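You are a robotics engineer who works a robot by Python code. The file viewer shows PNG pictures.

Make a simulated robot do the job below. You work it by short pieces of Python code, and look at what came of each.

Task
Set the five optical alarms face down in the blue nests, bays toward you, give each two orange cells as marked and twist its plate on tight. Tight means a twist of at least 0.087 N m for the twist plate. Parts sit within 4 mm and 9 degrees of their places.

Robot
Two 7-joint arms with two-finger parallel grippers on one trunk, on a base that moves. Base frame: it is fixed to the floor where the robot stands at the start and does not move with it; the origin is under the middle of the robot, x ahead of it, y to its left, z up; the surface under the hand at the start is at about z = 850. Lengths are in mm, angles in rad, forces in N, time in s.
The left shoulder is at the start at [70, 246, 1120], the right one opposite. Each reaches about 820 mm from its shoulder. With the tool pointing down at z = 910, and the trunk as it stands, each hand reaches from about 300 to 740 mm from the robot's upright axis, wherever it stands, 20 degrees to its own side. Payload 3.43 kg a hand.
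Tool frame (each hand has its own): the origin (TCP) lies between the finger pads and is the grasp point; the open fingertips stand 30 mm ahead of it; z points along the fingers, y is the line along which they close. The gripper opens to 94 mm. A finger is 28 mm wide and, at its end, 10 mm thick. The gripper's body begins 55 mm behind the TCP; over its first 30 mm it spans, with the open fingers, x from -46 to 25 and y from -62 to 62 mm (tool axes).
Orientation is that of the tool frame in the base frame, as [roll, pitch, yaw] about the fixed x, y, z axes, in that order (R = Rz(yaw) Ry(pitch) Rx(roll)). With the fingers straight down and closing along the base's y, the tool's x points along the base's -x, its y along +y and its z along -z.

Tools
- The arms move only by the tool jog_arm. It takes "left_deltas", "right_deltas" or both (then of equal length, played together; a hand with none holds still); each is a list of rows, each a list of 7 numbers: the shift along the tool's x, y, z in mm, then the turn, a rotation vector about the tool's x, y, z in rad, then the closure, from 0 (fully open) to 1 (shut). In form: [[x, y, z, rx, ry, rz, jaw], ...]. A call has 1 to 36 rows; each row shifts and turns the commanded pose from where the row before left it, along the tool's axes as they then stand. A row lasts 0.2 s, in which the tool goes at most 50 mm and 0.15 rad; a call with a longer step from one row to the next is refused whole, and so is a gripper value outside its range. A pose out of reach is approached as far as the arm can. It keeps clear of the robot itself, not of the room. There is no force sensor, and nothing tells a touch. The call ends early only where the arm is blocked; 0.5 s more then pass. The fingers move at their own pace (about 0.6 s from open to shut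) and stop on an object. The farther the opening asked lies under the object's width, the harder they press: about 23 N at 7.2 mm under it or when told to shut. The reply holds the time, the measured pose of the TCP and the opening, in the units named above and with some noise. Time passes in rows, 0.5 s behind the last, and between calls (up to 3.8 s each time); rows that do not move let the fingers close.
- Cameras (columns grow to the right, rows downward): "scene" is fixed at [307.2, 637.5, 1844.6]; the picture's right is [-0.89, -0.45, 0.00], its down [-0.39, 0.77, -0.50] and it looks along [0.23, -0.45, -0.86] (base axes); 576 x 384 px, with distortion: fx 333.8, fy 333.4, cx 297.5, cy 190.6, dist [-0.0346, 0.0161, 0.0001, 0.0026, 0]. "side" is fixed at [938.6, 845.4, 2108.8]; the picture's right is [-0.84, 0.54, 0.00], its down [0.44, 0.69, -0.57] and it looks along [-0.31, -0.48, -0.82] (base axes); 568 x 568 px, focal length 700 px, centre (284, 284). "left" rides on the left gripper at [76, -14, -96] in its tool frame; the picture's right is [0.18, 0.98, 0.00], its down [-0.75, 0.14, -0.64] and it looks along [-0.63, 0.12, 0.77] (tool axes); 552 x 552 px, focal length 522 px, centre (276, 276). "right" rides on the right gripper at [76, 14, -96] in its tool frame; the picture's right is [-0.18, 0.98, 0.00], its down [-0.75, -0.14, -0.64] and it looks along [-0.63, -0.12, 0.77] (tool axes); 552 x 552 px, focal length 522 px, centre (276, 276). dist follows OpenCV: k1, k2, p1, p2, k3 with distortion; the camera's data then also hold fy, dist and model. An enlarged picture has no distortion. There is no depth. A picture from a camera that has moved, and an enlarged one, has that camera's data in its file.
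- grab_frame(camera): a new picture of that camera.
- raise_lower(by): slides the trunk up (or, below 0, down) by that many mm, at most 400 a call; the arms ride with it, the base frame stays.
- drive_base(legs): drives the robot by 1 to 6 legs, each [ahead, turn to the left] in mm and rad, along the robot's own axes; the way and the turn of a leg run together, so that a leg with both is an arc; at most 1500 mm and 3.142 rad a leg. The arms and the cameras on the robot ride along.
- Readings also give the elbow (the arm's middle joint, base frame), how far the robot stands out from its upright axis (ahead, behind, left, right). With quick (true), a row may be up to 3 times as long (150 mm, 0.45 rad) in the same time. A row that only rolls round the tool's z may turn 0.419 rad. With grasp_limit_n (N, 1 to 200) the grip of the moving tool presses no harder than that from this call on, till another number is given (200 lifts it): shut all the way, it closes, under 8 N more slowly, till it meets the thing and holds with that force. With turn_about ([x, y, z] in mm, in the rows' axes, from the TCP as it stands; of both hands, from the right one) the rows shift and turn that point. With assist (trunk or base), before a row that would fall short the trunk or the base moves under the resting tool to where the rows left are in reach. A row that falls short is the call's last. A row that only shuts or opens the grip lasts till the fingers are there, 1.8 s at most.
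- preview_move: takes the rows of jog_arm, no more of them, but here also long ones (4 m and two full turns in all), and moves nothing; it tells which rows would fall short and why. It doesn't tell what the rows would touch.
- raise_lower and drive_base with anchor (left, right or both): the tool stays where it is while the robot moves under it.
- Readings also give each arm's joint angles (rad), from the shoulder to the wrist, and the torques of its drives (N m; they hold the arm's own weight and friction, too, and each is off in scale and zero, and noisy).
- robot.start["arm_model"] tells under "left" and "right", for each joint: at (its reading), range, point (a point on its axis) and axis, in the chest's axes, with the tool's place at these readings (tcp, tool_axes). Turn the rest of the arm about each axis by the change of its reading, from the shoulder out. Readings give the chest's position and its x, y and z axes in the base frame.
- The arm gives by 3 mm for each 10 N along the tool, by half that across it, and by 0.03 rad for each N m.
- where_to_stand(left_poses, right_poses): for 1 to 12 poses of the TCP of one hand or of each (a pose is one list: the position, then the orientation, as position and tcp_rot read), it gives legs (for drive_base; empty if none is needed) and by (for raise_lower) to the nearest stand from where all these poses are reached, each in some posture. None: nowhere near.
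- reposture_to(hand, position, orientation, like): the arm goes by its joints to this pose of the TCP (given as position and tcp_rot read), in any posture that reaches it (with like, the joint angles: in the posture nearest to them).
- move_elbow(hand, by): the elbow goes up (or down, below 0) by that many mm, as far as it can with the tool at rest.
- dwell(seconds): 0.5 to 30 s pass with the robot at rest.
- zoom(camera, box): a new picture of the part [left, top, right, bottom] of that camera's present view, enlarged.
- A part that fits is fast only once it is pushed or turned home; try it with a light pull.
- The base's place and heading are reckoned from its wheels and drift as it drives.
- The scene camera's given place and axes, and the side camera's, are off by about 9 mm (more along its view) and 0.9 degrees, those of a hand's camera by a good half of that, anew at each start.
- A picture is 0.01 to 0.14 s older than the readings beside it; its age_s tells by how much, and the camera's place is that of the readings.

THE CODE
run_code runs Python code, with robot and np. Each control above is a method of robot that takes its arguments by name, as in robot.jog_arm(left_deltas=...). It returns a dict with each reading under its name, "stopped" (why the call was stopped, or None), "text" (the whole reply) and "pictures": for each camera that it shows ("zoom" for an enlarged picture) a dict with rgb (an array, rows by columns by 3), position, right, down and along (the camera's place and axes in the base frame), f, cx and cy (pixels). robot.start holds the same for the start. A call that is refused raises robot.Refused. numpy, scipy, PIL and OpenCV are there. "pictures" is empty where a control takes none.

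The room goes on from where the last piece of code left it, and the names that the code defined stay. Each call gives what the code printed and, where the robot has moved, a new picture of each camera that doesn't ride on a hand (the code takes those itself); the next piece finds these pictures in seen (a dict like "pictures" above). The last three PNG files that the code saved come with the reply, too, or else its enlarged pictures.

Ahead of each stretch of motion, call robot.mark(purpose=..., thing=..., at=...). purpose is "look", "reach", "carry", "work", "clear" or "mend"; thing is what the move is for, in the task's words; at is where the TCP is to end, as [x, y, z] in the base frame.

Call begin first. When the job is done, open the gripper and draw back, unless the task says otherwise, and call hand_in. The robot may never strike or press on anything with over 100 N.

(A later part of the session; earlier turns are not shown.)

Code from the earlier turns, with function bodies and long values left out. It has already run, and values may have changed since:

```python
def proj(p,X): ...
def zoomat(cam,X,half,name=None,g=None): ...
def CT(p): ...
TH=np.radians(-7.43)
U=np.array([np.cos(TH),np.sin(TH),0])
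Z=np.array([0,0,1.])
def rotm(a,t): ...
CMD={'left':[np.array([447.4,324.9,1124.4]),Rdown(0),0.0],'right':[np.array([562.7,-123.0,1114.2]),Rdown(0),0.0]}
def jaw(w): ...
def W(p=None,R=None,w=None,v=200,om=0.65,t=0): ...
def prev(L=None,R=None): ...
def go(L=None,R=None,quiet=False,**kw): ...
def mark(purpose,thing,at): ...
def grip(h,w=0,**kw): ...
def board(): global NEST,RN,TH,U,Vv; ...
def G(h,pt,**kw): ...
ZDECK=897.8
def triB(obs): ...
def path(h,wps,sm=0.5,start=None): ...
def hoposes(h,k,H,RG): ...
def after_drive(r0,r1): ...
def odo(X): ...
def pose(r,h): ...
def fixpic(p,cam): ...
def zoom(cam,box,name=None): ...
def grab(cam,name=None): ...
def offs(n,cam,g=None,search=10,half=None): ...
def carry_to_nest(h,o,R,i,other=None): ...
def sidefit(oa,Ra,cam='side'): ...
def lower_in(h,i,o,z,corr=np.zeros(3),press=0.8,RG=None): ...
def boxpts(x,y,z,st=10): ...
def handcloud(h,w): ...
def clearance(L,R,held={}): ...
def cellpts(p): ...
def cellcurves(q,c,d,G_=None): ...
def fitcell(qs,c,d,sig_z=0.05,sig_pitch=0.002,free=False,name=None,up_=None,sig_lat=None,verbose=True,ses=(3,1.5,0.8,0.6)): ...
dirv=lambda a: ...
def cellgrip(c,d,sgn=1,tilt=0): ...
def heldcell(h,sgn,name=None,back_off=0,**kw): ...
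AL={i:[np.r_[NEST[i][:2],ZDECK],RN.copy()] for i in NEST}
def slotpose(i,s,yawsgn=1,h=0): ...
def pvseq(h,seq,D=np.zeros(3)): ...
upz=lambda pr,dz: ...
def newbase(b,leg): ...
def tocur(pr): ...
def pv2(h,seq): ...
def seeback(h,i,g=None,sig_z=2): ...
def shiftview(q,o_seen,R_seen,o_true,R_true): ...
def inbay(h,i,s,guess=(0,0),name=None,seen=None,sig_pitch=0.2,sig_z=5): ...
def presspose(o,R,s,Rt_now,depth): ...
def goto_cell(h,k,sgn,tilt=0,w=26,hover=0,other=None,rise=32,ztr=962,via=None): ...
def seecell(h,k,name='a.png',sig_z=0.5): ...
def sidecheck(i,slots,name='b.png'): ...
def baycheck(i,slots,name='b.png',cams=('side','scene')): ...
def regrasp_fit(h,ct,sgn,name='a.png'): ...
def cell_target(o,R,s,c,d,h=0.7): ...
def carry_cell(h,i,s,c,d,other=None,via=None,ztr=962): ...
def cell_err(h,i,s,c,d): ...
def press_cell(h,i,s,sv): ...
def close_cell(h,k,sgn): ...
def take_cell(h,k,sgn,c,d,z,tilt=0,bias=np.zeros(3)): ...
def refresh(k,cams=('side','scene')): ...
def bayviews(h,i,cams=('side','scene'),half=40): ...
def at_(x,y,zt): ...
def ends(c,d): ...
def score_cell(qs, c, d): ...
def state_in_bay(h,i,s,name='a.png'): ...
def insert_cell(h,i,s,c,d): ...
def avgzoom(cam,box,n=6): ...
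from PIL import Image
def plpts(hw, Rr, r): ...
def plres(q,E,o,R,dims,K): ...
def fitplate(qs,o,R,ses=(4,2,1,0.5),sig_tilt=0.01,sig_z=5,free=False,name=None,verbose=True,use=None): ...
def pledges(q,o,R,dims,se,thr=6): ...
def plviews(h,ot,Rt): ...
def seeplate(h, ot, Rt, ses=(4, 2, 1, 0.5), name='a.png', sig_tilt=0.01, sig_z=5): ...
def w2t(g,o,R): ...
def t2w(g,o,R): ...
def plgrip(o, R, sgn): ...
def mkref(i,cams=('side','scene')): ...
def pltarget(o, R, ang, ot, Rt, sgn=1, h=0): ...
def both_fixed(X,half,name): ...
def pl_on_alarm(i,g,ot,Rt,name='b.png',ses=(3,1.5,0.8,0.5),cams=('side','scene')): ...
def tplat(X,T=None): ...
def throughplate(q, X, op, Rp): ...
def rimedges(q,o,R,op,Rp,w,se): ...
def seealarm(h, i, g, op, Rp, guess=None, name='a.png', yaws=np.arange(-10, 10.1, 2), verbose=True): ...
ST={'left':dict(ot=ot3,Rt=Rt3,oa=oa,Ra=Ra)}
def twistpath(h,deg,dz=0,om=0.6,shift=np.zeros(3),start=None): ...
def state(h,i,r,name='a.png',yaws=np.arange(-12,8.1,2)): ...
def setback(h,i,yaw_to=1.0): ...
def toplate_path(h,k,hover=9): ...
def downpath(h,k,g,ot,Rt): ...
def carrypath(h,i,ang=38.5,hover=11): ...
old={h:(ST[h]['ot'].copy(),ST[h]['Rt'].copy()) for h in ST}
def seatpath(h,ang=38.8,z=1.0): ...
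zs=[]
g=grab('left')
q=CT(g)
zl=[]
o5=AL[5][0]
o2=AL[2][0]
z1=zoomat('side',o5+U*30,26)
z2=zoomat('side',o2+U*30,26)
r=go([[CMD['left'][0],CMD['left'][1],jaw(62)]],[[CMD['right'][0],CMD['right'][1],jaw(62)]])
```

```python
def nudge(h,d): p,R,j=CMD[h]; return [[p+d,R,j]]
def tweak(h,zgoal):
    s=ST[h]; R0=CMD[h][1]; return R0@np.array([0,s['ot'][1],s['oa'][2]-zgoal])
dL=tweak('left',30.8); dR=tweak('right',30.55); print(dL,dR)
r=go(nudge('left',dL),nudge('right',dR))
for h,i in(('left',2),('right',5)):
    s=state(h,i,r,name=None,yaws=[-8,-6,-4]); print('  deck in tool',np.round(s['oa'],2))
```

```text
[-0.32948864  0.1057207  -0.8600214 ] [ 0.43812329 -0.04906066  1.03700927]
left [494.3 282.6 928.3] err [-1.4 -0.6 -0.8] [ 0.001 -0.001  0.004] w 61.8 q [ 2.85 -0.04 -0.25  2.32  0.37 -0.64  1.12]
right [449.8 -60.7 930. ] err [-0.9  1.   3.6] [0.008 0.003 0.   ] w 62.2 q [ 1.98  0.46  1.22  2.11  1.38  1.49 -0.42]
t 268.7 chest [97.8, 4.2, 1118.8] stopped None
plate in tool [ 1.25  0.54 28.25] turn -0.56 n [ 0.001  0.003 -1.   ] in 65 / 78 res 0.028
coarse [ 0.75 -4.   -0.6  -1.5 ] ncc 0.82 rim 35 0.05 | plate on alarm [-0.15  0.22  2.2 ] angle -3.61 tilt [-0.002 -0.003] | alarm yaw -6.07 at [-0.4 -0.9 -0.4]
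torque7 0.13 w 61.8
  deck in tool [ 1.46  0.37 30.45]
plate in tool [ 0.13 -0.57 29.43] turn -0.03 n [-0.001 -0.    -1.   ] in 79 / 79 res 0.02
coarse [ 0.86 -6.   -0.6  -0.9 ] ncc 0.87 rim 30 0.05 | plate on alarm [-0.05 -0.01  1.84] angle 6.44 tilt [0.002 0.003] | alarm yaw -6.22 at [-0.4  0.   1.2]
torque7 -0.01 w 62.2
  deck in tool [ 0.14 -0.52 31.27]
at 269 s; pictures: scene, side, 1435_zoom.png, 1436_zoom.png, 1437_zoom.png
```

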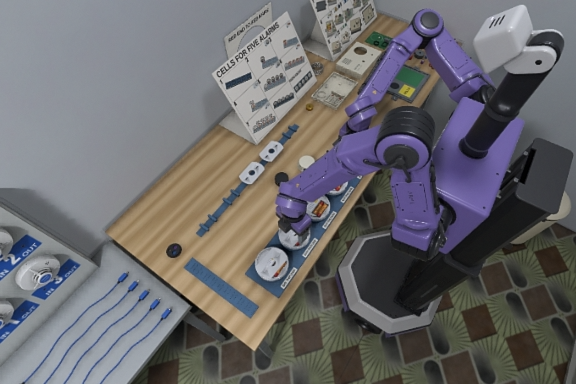

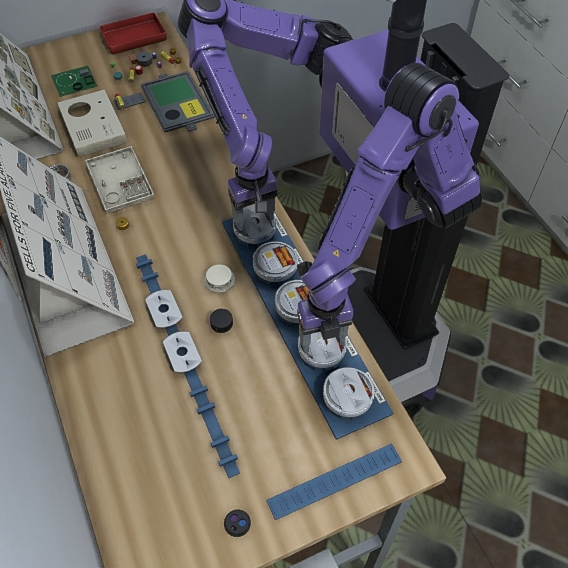

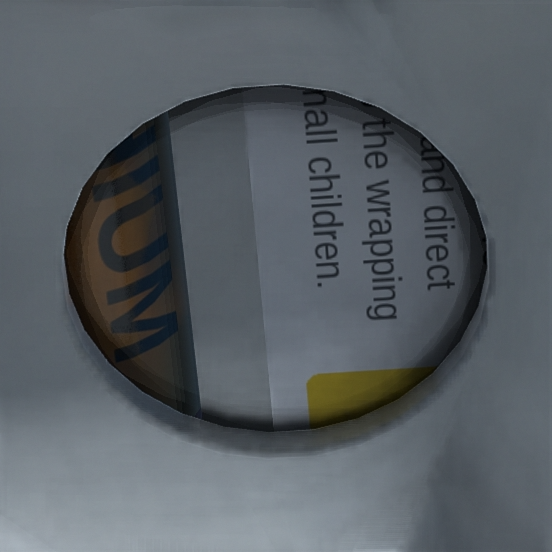

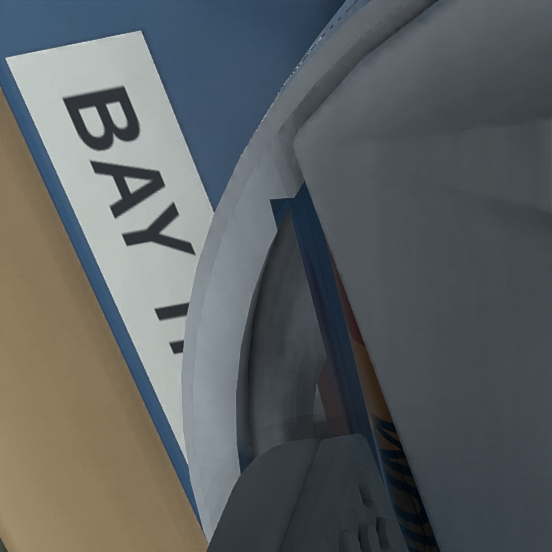

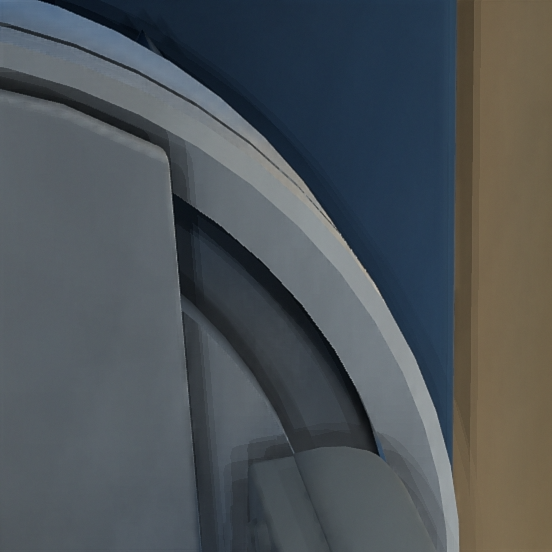

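```python
dR=tweak('right',30.55); 
r=go([[CMD['left'][0],CMD['left'][1],1.0]],nudge('right',dR*[0.5,0.5,1]))
for h,i in(('left',2),('right',5)):
    s=state(h,i,r,name=None,yaws=[-8,-6,-4]); print('  deck in tool',np.round(s['oa'],2))
```

```text
left [493.9 282.6 928.3] err [-1.8 -0.6 -0.8] [ 0.    -0.001  0.004] w 57.3 q [ 2.85 -0.04 -0.25  2.32  0.37 -0.64  1.12]
right [450.5 -60.6 929.3] err [0.1 1.1 3.6] [0.008 0.003 0.   ] w 62.2 q [ 1.98  0.46  1.22  2.11  1.38  1.48 -0.42]
t 269.3 chest [97.6, 4.1, 1118.8] stopped None
plate in tool [1.120e+00 2.000e-02 2.823e+01] turn -0.09 n [ 0.002  0.002 -1.   ] in 60 / 74 res 0.046
coarse [ 0.77 -4.   -0.6  -1.2 ] ncc 0.82 rim 34 0.05 | plate on alarm [-0.11  0.13  2.25] angle -4.07 tilt [-0.001 -0.004] | alarm yaw -6.05 at [-0.2 -0.8 -0.4]
torque7 0.14 w 57.3
  deck in tool [ 1.24 -0.1  30.47]
plate in tool [ 0.19 -0.49 28.56] turn -0.01 n [-0.001  0.    -1.   ] in 77 / 77 res 0.019
coarse [ 0.86 -6.   -0.3  -0.6 ] ncc 0.87 rim 30 0.05 | plate on alarm [-0.06 -0.02  1.84] angle 6.45 tilt [0.003 0.003] | alarm yaw -6.39 at [-0.3 -0.3  0.2]
torque7 0.05 w 62.2
  deck in tool [ 0.21 -0.42 30.4 ]
at 269 s; pictures: scene, side, 1453_zoom.png, 1454_zoom.png, 1455_zoom.png
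```

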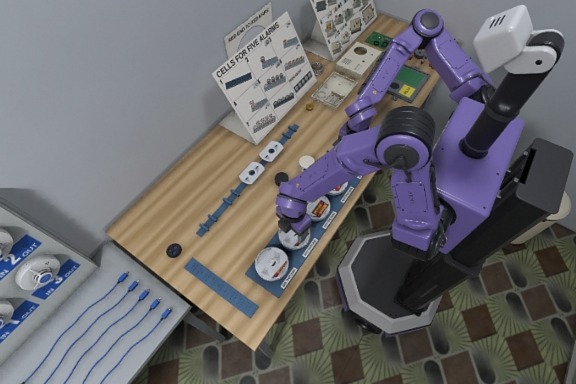

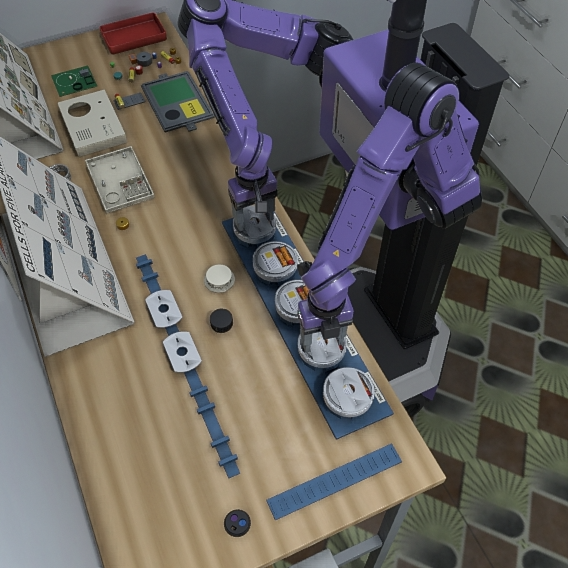

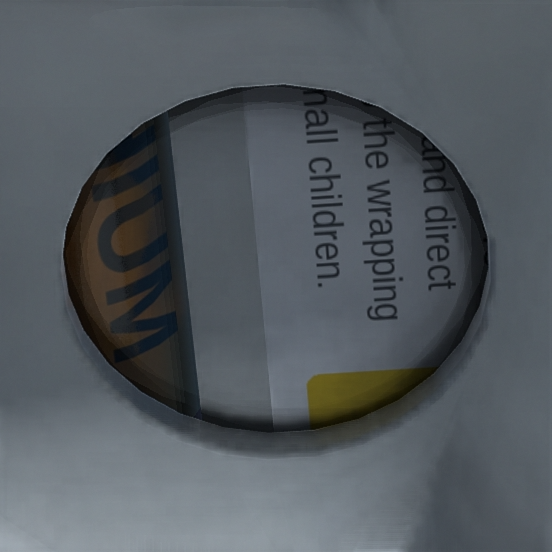

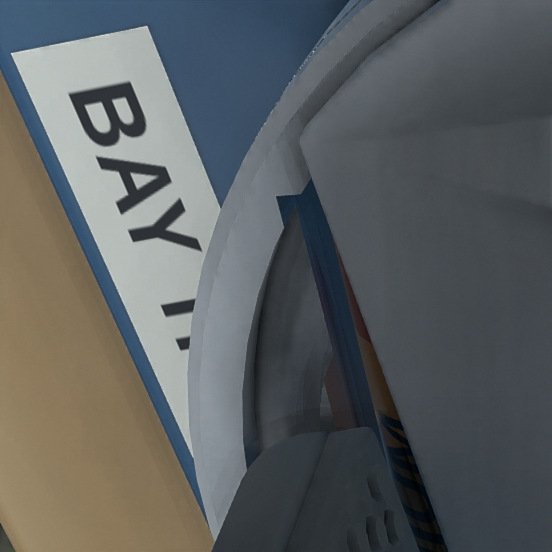

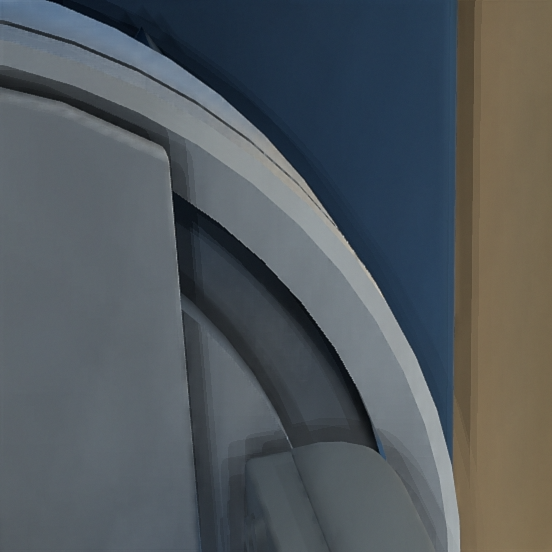

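```python
r=grip('right',0)
s=state('right',5,r,name=None,yaws=[-8,-6,-4]); print('  deck in tool',np.round(s['oa'],2))
a=twistpath('left',3.5,om=0.2); b=twistpath('right',6,om=0.3); print(len(a),len(b))
r=go(a,b)
print(r['left_joint torques'],r['right_joint torques'])
for h,i in(('left',2),('right',5)):
    s=state(h,i,r,name='a.png' if h=='left' else 'b.png',yaws=[-8,-6,-4]); print('  deck in tool',np.round(s['oa'],2))
```

```text
right [450.4 -60.5 929.2] err [-0.   1.2  3.5] [0.008 0.003 0.   ] w 57.1 q [ 1.98  0.46  1.22  2.11  1.38  1.48 -0.42]
t 269.8 chest [97.6, 4.1, 1118.8] stopped None
plate in tool [ 0.36  0.06 28.45] turn 0.13 n [-0.002 -0.001 -1.   ] in 70 / 74 res 0.021
coarse [ 0.87 -6.   -0.   -0.6 ] ncc 0.88 rim 29 0.06 | plate on alarm [-0.05  0.01  1.88] angle 5.55 tilt [0.002 0.003] | alarm yaw -5.63 at [ 0.1 -0.3  0.2]
torque7 0.04 w 57.1
  deck in tool [ 0.34  0.11 30.33]
2 2
left [493.8 282.8 928.3] err [-2.  -0.4 -0.8] [ 0.    -0.002  0.017] w 57.0 q [ 2.85 -0.03 -0.25  2.32  0.35 -0.64  1.09]
right [450.3 -60.6 929.1] err [-0.1  1.   3.4] [0.009 0.004 0.001] w 57.0 q [ 1.97  0.46  1.23  2.11  1.38  1.49 -0.32]
t 270.6 chest [97.8, 3.8, 1118.8] stopped None
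[8.98, -0.88, -1.11, -4.81, -0.75, -0.39, -0.27] [12.25, 2.64, 7.95, -2.42, -0.24, 0.25, 0.1]
plate in tool [ 1.42 -0.04 28.17] turn -0.57 n [ 0.003  0.001 -1.   ] in 64 / 75 res 0.033
coarse [ 0.8 -4.  -1.5 -0.3] ncc 0.83 rim 35 0.1 | plate on alarm [-0.12  0.1   2.23] angle -5.95 tilt [-0.    -0.005] | alarm yaw -6.49 at [-1.3 -0.5  1. ]
torque7 -0.27 w 57.0
  deck in tool [ 1.51 -0.17 30.4 ]
plate in tool [ 0.37  0.06 28.43] turn 0.13 n [-0.002 -0.001 -1.   ] in 66 / 69 res 0.024
coarse [ 0.86 -6.   -0.6  -1.2 ] ncc 0.88 rim 27 0.05 | plate on alarm [-0.07  0.04  1.85] angle 0.2 tilt [0.002 0.002] | alarm yaw -6.18 at [-0.5 -0.2  1.1]
torque7 0.1 w 57.0
  deck in tool [ 0.34  0.13 30.28]
at 271 s; pictures: scene, side, a.png, b.png
```

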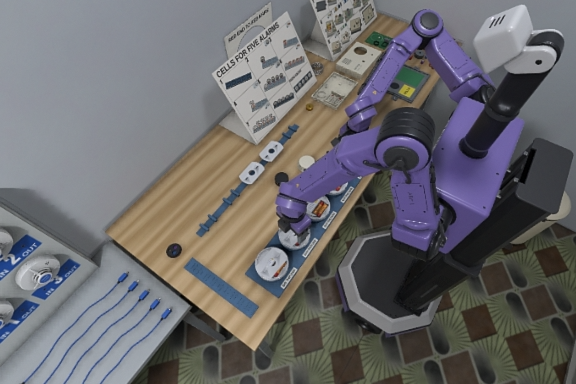

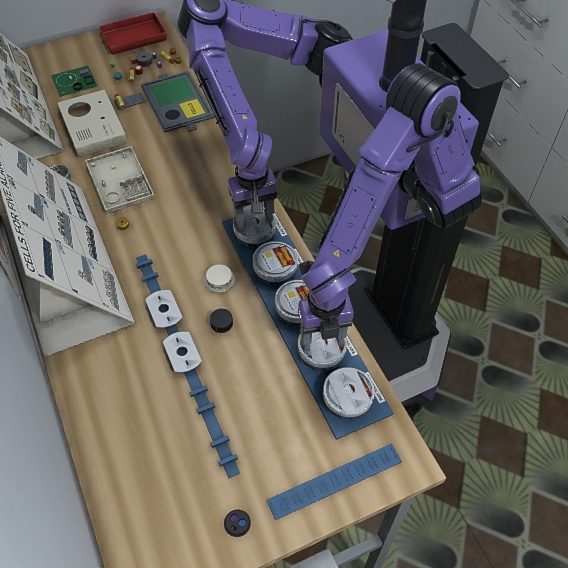

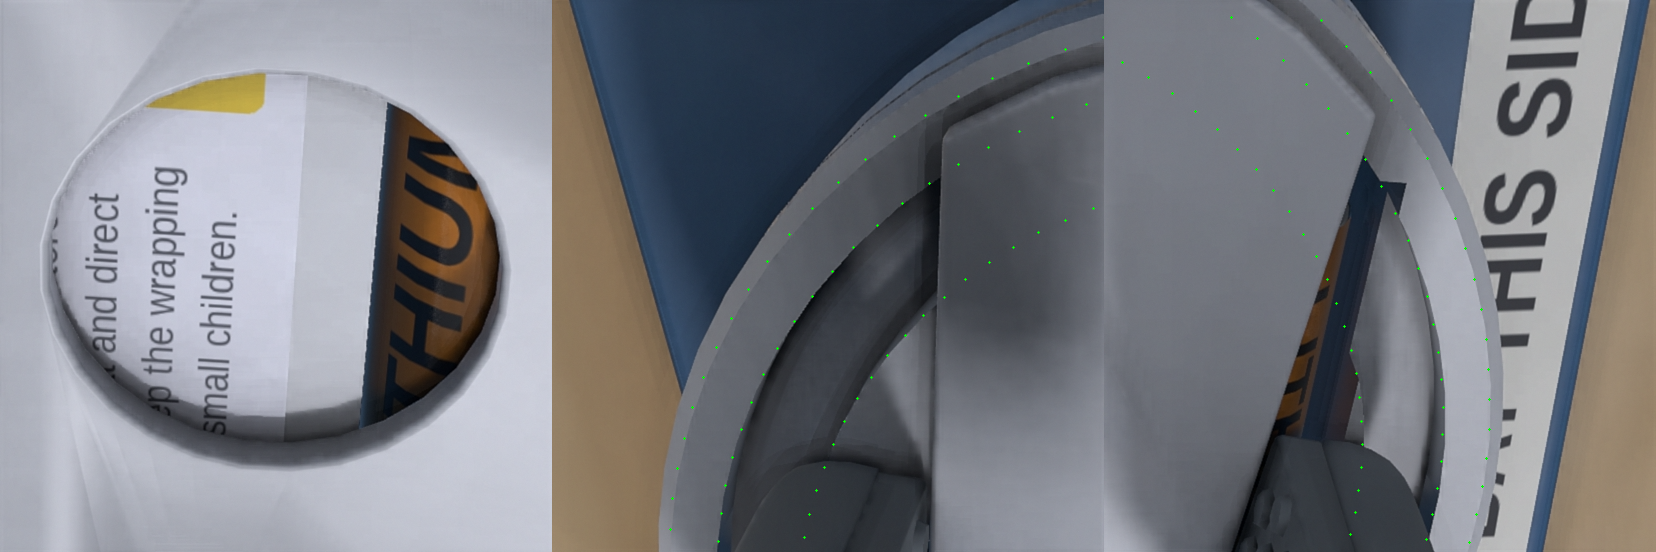

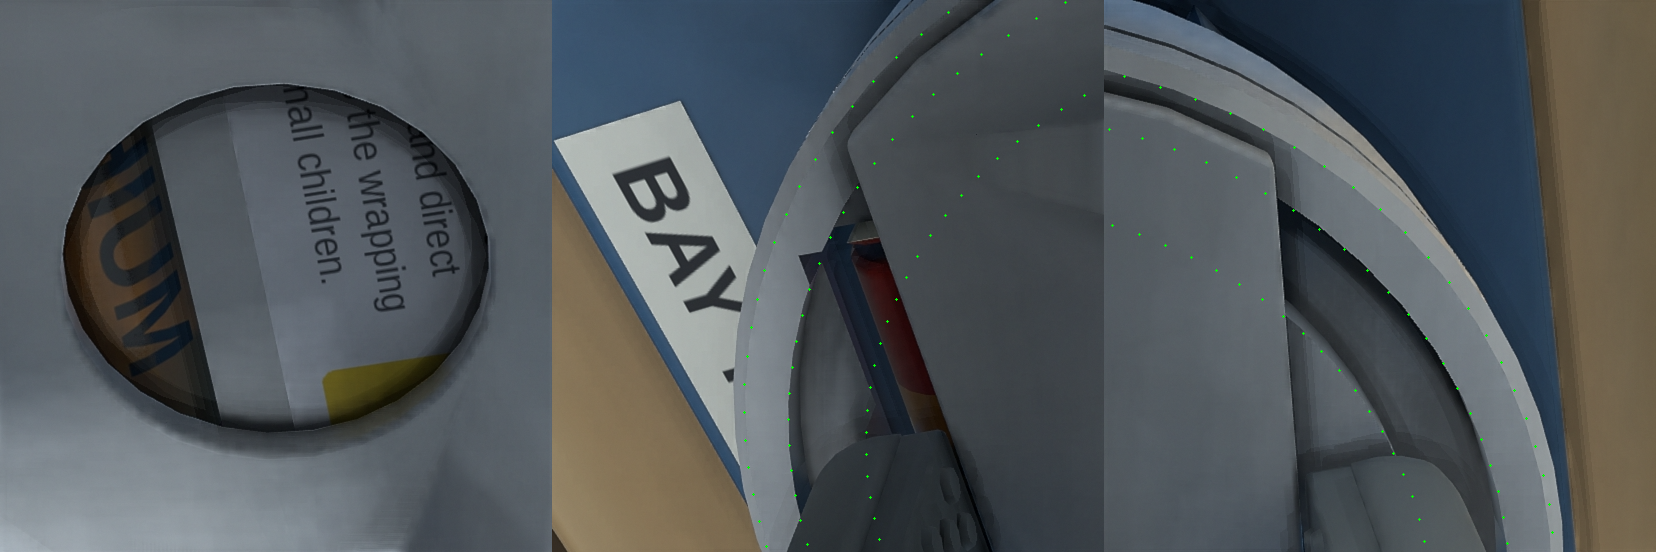

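```python
r=G('right',twistpath('right',6.7,om=0.3))
print(r['left_joint torques'],r['right_joint torques'])
for h,i in(('left',2),('right',5)):
    s=state(h,i,r,name=None,yaws=[-8,-6,-4]); print('  deck in tool',np.round(s['oa'],2))
```

```text
right [450.  -60.6 929.1] err [-0.4  1.   3.4] [0.009 0.002 0.006] w 57.0 q [ 1.97  0.46  1.23  2.11  1.37  1.5  -0.21]
t 271.6 chest [97.7, 3.7, 1118.9] stopped None
[8.72, -0.89, -1.22, -4.72, -0.66, -0.42, -0.26] [12.87, 2.3, 7.78, -3.03, -0.24, 0.31, 0.22]
plate in tool [ 1.410e+00 -1.000e-02  2.819e+01] turn -0.64 n [ 0.003  0.001 -1.   ] in 64 / 74 res 0.031
coarse [ 0.81 -4.   -1.5  -0.3 ] ncc 0.83 rim 35 0.09 | plate on alarm [-0.11  0.13  2.22] angle -5.96 tilt [ 0.    -0.004] | alarm yaw -6.47 at [-1.2 -0.5  1.1]
torque7 -0.26 w 57.0
  deck in tool [ 1.53 -0.14 30.41]
plate in tool [ 0.3   0.05 28.47] turn -0.04 n [-0.003 -0.001 -1.   ] in 70 / 72 res 0.016
coarse [ 0.84 -6.   -1.2  -0.6 ] ncc 0.89 rim 30 0.09 | plate on alarm [-0.11  0.01  1.71] angle -5.68 tilt [0.002 0.003] | alarm yaw -6.43 at [-0.9 -0.1  0.2]
torque7 0.22 w 57.0
  deck in tool [ 0.32  0.17 30.18]
at 272 s; pictures: scene, side, 1498_zoom.png, 1499_zoom.png, 1500_zoom.png
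```

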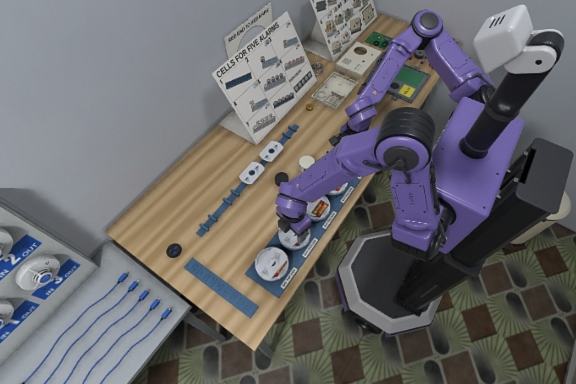

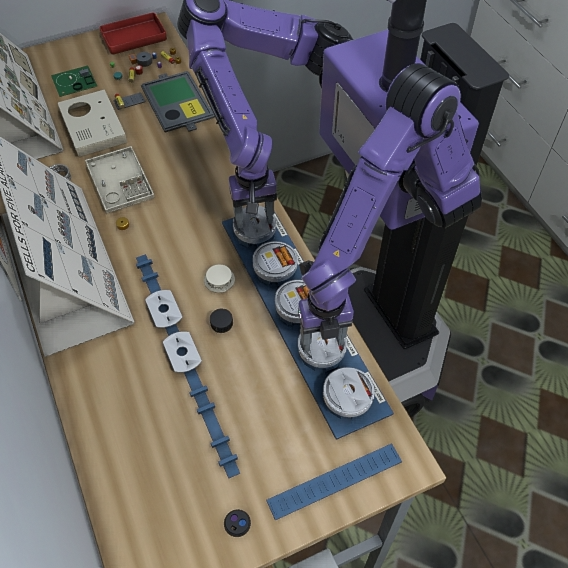

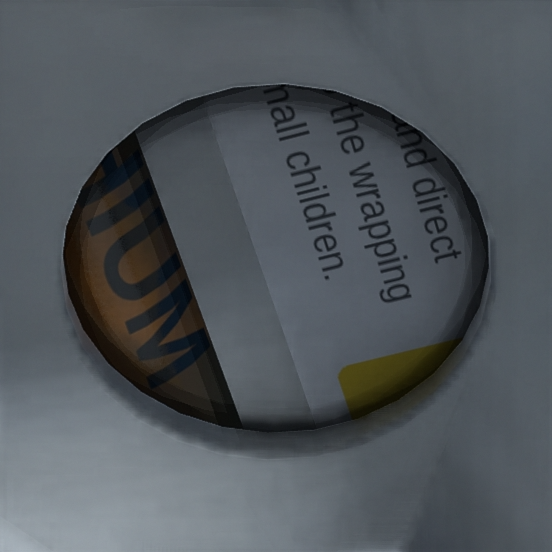

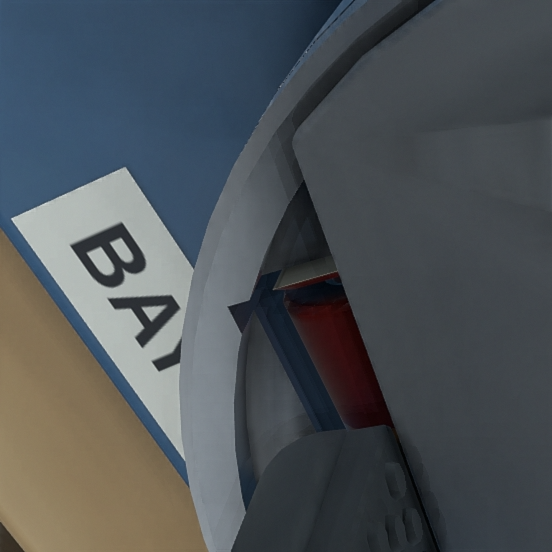

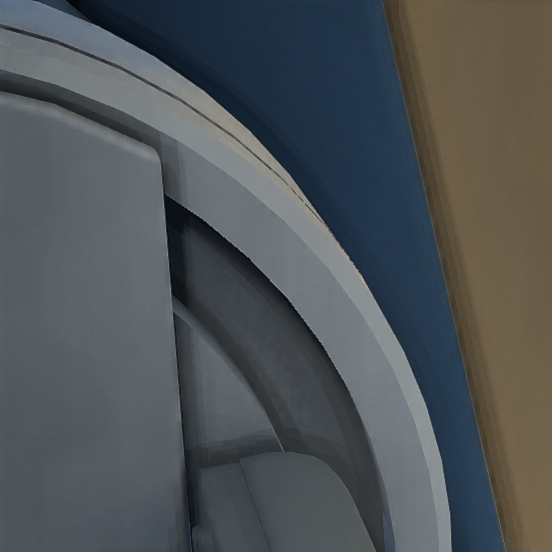

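```python
r=G('right',twistpath('right',0.8,om=0.3))
print(r['left_joint torques'],r['right_joint torques'])
s=state('right',5,r,name=None,yaws=[-8,-6,-4]); print('  deck in tool',np.round(s['oa'],2))
```

```text
right [450.  -60.8 929.8] err [-0.4  0.8  4.1] [0.008 0.003 0.003] w 57.2 q [ 1.97  0.46  1.23  2.11  1.37  1.5  -0.19]
t 272.3 chest [97.8, 3.8, 1118.8] stopped None
[8.18, -1.34, -1.1, -4.99, -0.69, -0.48, -0.21] [12.73, 3.25, 8.49, -3.02, -0.14, 0.15, 0.26]
plate in tool [ 0.54  0.05 29.04] turn -1.05 n [-0.005 -0.001 -1.   ] in 71 / 73 res 0.021
coarse [ 0.88 -6.   -0.3  -0.6 ] ncc 0.89 rim 29 0.09 | plate on alarm [-0.1   0.06  1.82] angle -5.7 tilt [0.002 0.001] | alarm yaw -6.42 at [-0.2  0.   0.6]
torque7 0.26 w 57.2
  deck in tool [ 0.5   0.16 30.86]
at 272 s; pictures: scene, side, 1508_zoom.png, 1509_zoom.png, 1510_zoom.png
```

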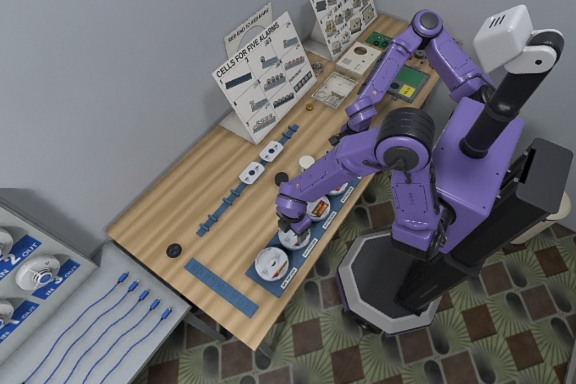

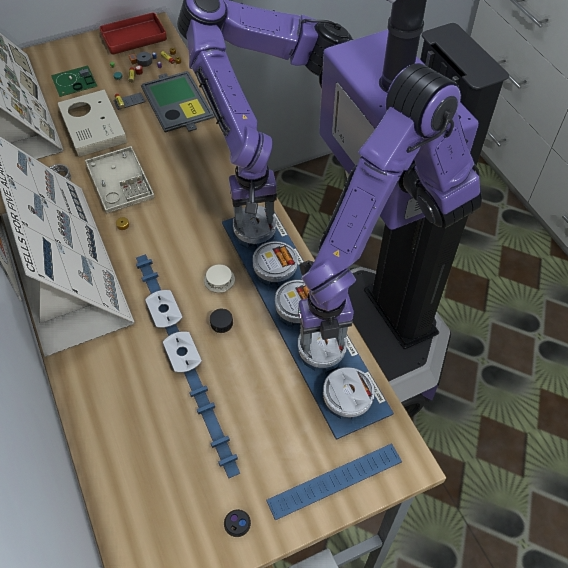

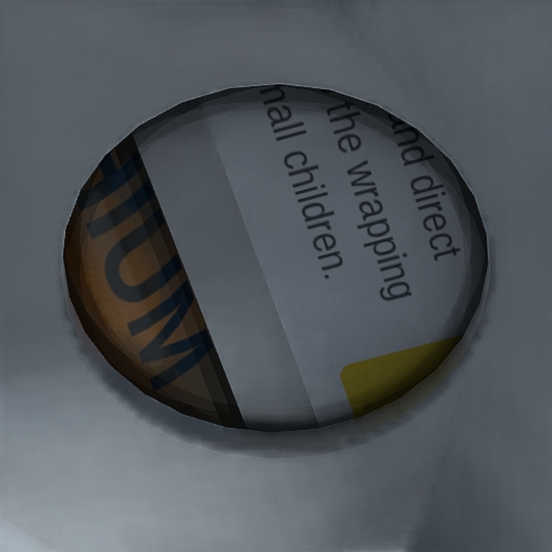

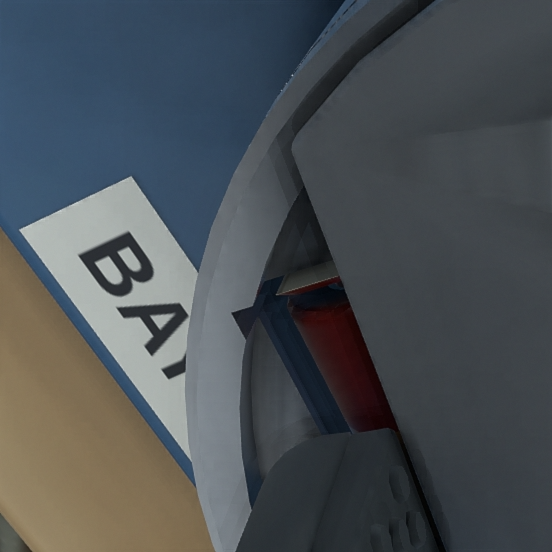

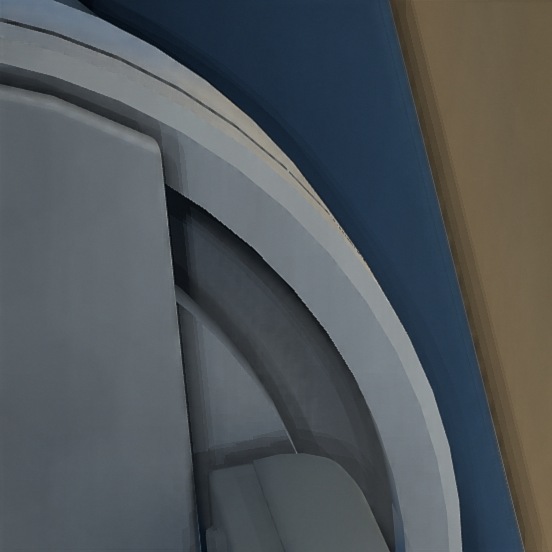

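```python
def pullpath(h,back=1.2,up=4.0):
    a=twistpath(h,-back,dz=up*0.4); p,R,j=a[-1]; return a+[[p+[0,0,up*0.6],R,j]]
a=pullpath('left',1.2); b=pullpath('right',1.3,3.5); mark('work','twist plate',a[-1][0])
r=go(a,b); print(r['left_joint torques'],r['right_joint torques'])
for h,i in(('left',2),('right',5)):
    s=state(h,i,r,name='a.png' if h=='left' else 'b.png',yaws=[-8,-6,-4]); print('  deck in tool',np.round(s['oa'],2))
```

```text
left [493.7 283.8 931.8] err [-2.   0.6 -1.3] [-0.003 -0.002  0.006] w 56.8 q [ 2.86 -0.03 -0.26  2.32  0.36 -0.65  1.1 ]
right [450.7 -62.  933. ] err [ 0.3 -0.4  3.8] [ 0.009  0.001 -0.006] w 32.7 q [ 1.97  0.46  1.23  2.11  1.38  1.5  -0.22]
t 273.8 chest [97.8, 4.1, 1118.8] stopped None
[8.92, -1.21, -0.67, -5.64, -0.05, -0.08, 0.16] [12.15, 1.67, 8.4, -2.82, 0.01, 0.2, 0.06]
plate in tool [1.340e+00 2.000e-02 2.823e+01] turn -0.52 n [ 0.003  0.002 -1.   ] in 63 / 75 res 0.03
coarse [ 0.79 -4.   -1.2   2.1 ] ncc 0.83 rim 35 0.06 | plate on alarm [-0.12  0.15  2.2 ] angle -5.88 tilt [-0.001 -0.003] | alarm yaw -6.05 at [-0.9 -0.1  3.8]
torque7 0.16 w 56.8
  deck in tool [ 1.48 -0.12 30.42]
plate in tool [ 3.67 -2.3  32.42] turn -2.52 n [-0.004 -0.012 -1.   ] in 49 / 52 res 0.008
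coarse [ 0.1 -8.  -1.5  2.4] ncc 0.11 rim 17 0.17 | plate on alarm [-1.08 -1.14  1.41] angle 2.4 tilt [-0.007 -0.002] | alarm yaw -12.24 at [0.1 3.7 1.3]
torque7 0.06 w 32.7
  deck in tool [ 4.82 -1.22 33.82]
at 275 s; pictures: scene, side, a.png, b.png
```

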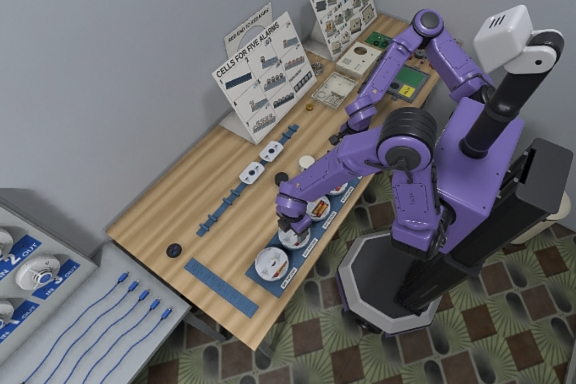

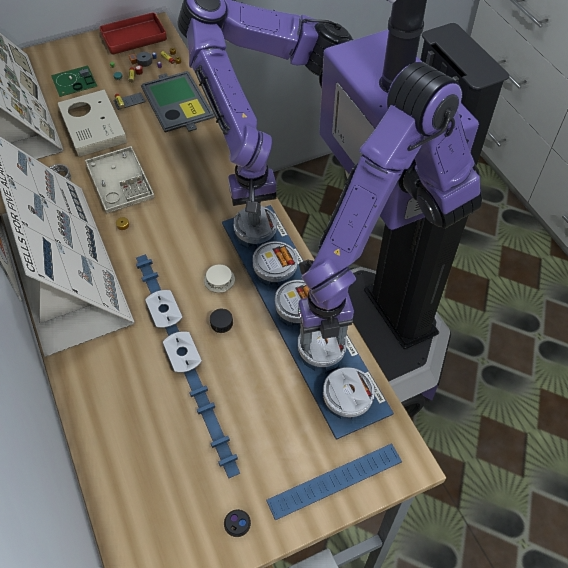

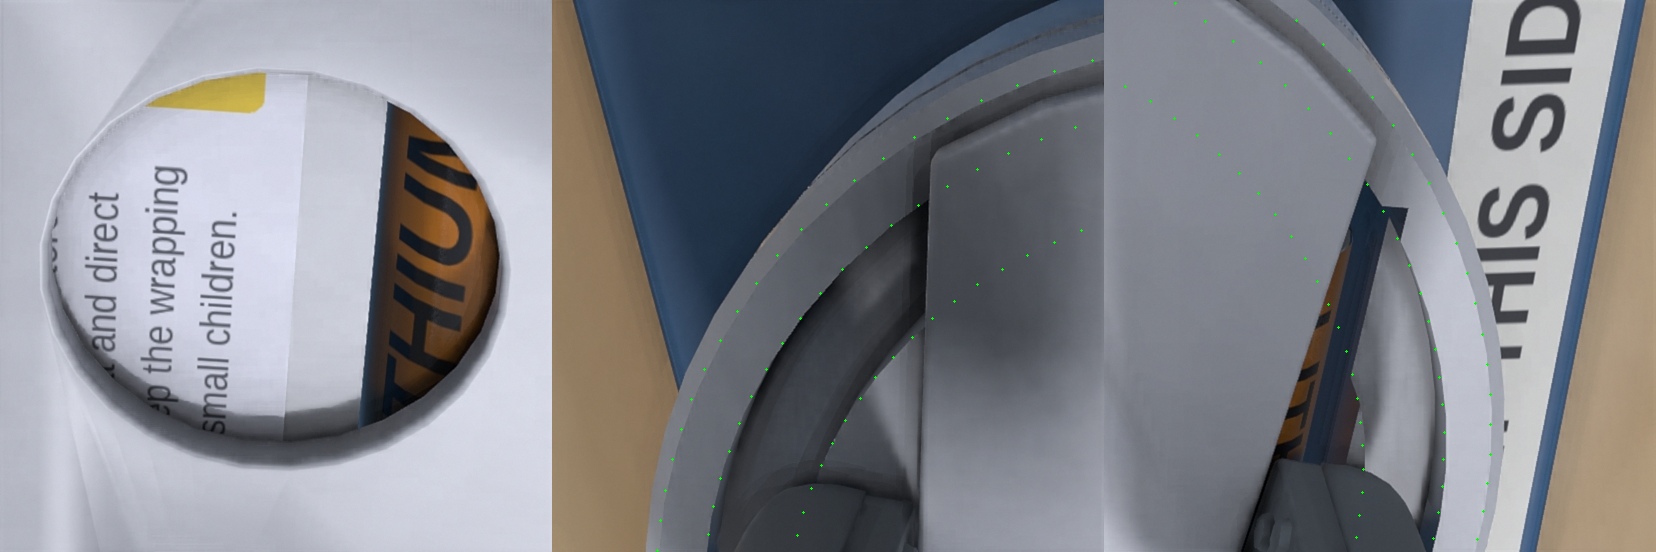

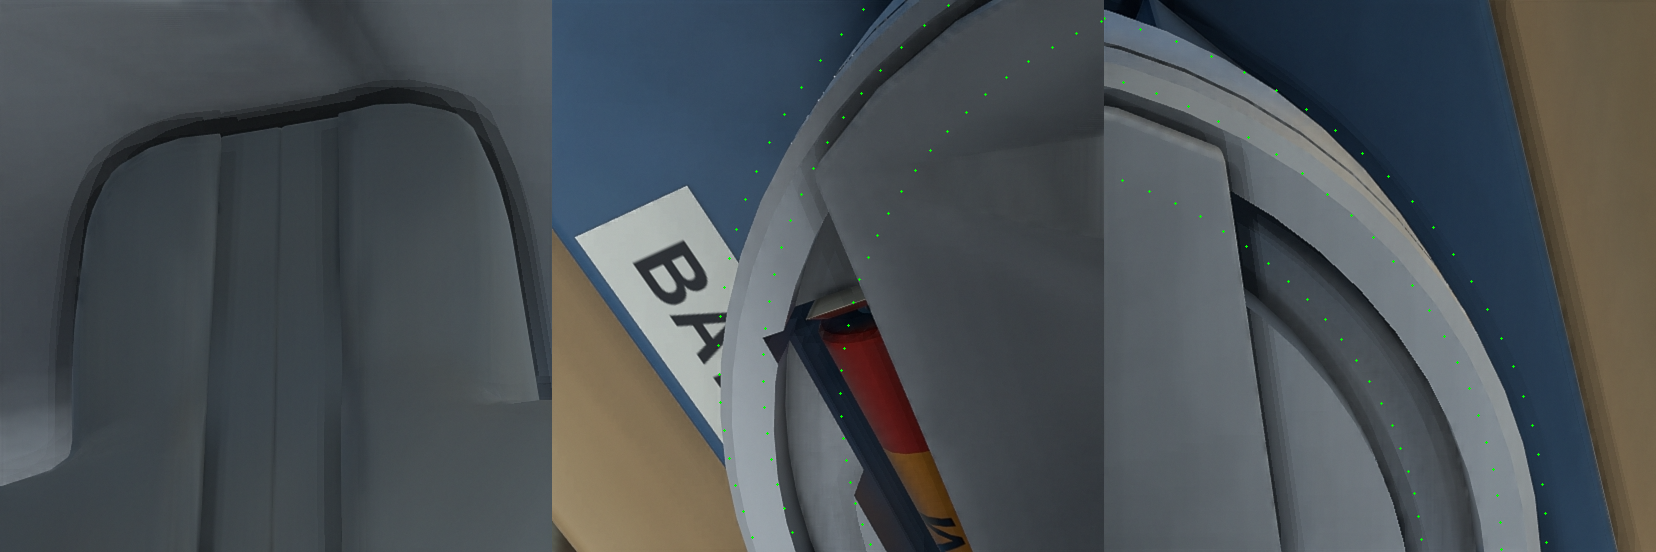

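```python
a=setback('left',2,yaw_to=2.0); p,R,j=CMD['right']; b=[[p,R,jaw(64)]]*len(a)
mark('mend','twist plate',p-[0,0,3.5]); r=go(a,b); print(r['left_joint torques'],r['right_joint torques'])
s=state('left',2,r,name=None,yaws=[0,2,4]); print('  deck in tool',np.round(s['oa'],2))
ST['right'].update(ot=np.array([0.5,0,32.4]),Rt=old['right'][1])
s=state('right',5,r,name='b.png',yaws=[-8,-6,-4,-2]); print('  deck in tool',np.round(s['oa'],2))
```

```text
left [494.5 282.7 928.2] err [-1.5 -0.6 -0. ] [-0.001 -0.002 -0.002] w 56.8 q [ 2.84 -0.06 -0.26  2.32  0.42 -0.65  1.18]
right [448.1 -60.6 932.4] err [-2.3  1.   3.2] [ 0.007  0.001 -0.006] w 64.1 q [ 1.97  0.46  1.23  2.11  1.38  1.5  -0.22]
t 276.1 chest [95.8, 5.5, 1118.9] stopped None
[7.53, -0.29, -0.81, -4.96, -0.07, -0.22, 0.12] [12.1, 2.24, 8.18, -2.68, -0.08, 0.1, 0.05]
plate in tool [ 1.11  0.12 28.49] turn -0.52 n [ 0.003  0.004 -1.   ] in 56 / 76 res 0.047
coarse [ 0.76  4.   -1.8   0.3 ] ncc 0.79 rim 35 0.1 | plate on alarm [-0.19  0.4   1.91] angle -5.87 tilt [-0.003 -0.007] | alarm yaw 1.64 at [-1.5 -0.1  1. ]
torque7 0.12 w 56.8
  deck in tool [ 1.49 -0.12 30.4 ]
plate in tool [ 1.1  -1.1  32.37] turn -2.5 n [-0.006  0.003 -1.   ] in 80 / 80 res 0.014
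coarse [ 0.88 -4.   -0.6  -1.5 ] ncc 0.89 rim 33 0.09 | plate on alarm [-0.1   0.07  1.83] angle -5.69 tilt [ 0.006 -0.001] | alarm yaw -4.28 at [-0.8 -1.2 -0.3]
torque7 0.05 w 64.1
  deck in tool [ 1.06 -0.98 34.21]
at 276 s; pictures: scene, side, b.png
```

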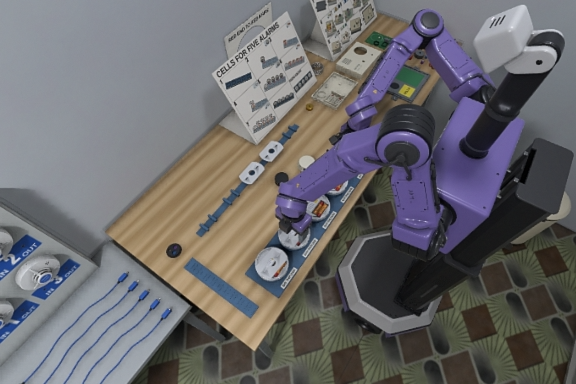

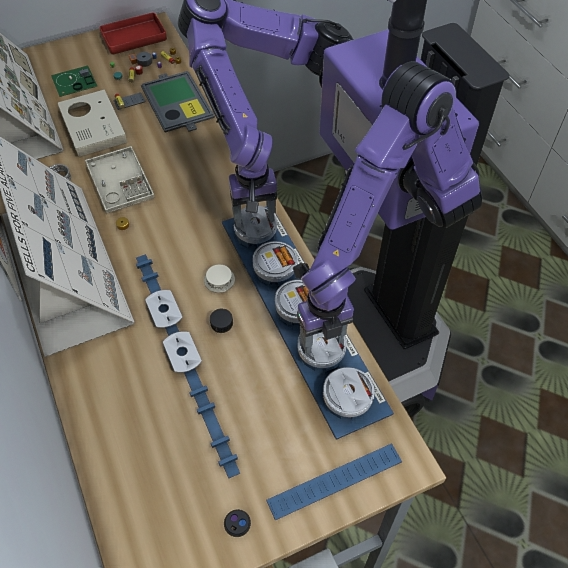

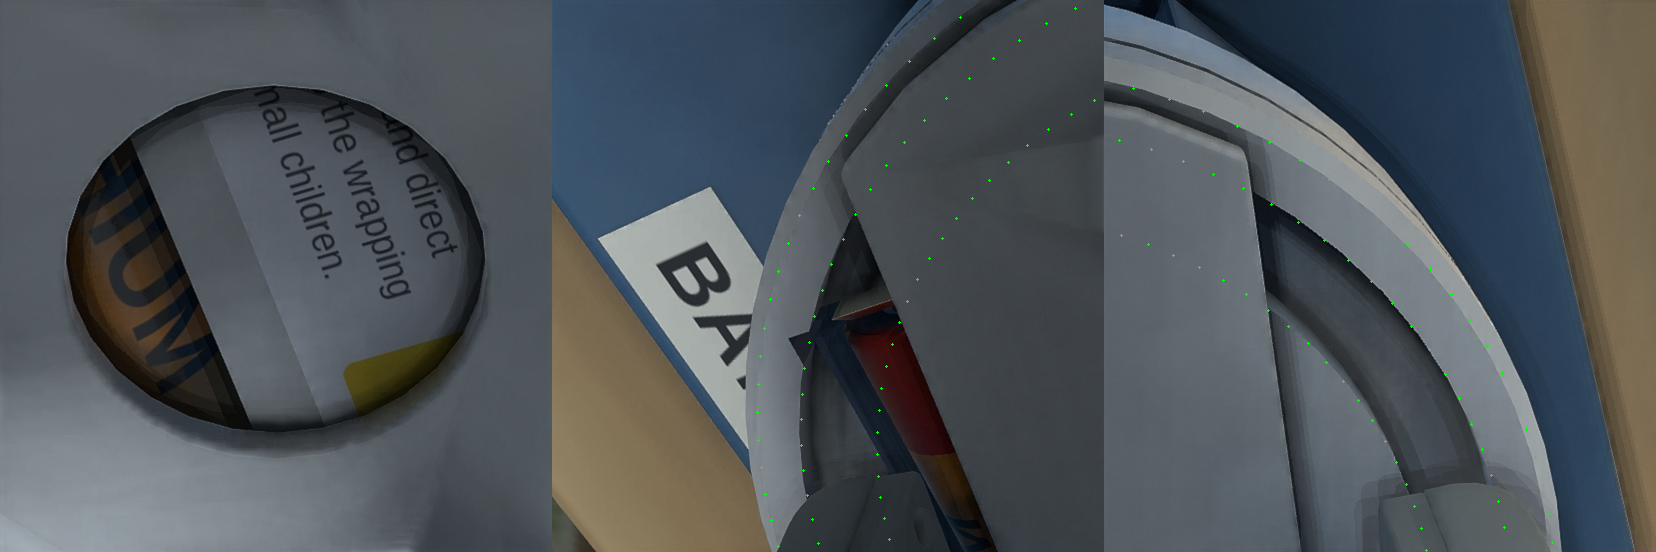

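```python
def regrip_pose(h,zdeck):
    s=ST[h]; p0,R0,j=CMD[h]; Rt=s['Rt']; a=np.arctan2(Rt[1,1]*np.sign(Rt[0,1]),abs(Rt[0,1]))
    return p0+R0@np.array([s['ot'][0],s['ot'][1],s['oa'][2]-zdeck]),R0@rotm(Z,a)
mark('clear','twist plate',CMD['left'][0]); grip('left',66,quiet=True)
o1=np.r_[NEST[1][:2],ZDECK]; AL[1]=[o1,rotm(Z,TH+np.radians(1.0))]; Rp1=rotm(Z,TH+np.radians(-4.3)); pg,Rg=plgrip(o1+[0,0,2.5],Rp1,1)
p0=CMD['left'][0]
pL=path('left',[W(p0+[0,0,14],v=70),W((p0+pg)/2+[0,0,20],v=180),W(pg+[0,0,16],Rg,v=180),W(pg+[0,0,7],v=60)],sm=0.4)
pc,Rc=regrip_pose('right',29.9); pR=path('right',[W(pc,Rc,v=12,om=0.2)],sm=0.3)
assert prev(pL,pR).startswith('every'); mark('mend','twist plate',pg); r=go(pL,pR)
g=grab('left'); ST['left'].update(zip(('ot','Rt'),w2t(g,o1+[0,0,2.5],Rp1)))
s=state('left',1,r,name='a.png',yaws=[-2,0,2]); print('  deck in tool',np.round(s['oa'],2))
ST['right'].update(ot=np.array([0,0,28.1]),Rt=old['right'][1])
s=state('right',5,r,name='b.png',yaws=[-6,-4,-2]); print('  deck in tool',np.round(s['oa'],2))
```

```text
rows 7 every row is in reach
left [508.5 398.9 935. ] err [-1.7  2.3 -0.4] [-0.005  0.002 -0.   ] w 66.3 q [ 2.79  0.14 -0.55  2.14  0.31 -0.74  1.  ]
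right [449.2 -58.3 927.8] err [-0.5  2.   2.9] [ 0.009  0.003 -0.001] w 64.1 q [ 1.97  0.45  1.23  2.11  1.37  1.49 -0.25]
t 278.4 chest [96.3, 5.5, 1118.8] stopped None
plate in tool [ 1.99 -0.7  35.02] turn 0.05 n [ 0.007  0.007 -1.   ] in 64 / 78 res 0.038
coarse [ 0.82  0.   -0.6   0.6 ] ncc 0.82 rim 38 0.05 | plate on alarm [-0.26  0.06  2.21] angle -5.34 tilt [-0.009 -0.005] | alarm yaw 1.03 at [-0.6  0.8 -0.2]
torque7 0.13 w 66.3
  deck in tool [ 2.02 -0.96 37.23]
plate in tool [-0.57 -0.67 27.93] turn 0.12 n [-0.004  0.003 -1.   ] in 78 / 78 res 0.018
coarse [ 0.9 -4.  -2.1 -0.9] ncc 0.94 rim 30 0.1 | plate on alarm [-0.12  0.01  1.72] angle -5.68 tilt [0.006 0.001] | alarm yaw -4.26 at [-2.1  0.   0.3]
torque7 0.01 w 64.1
  deck in tool [-0.56 -0.54 29.65]
at 278 s; pictures: scene, side, a.png, b.png
```

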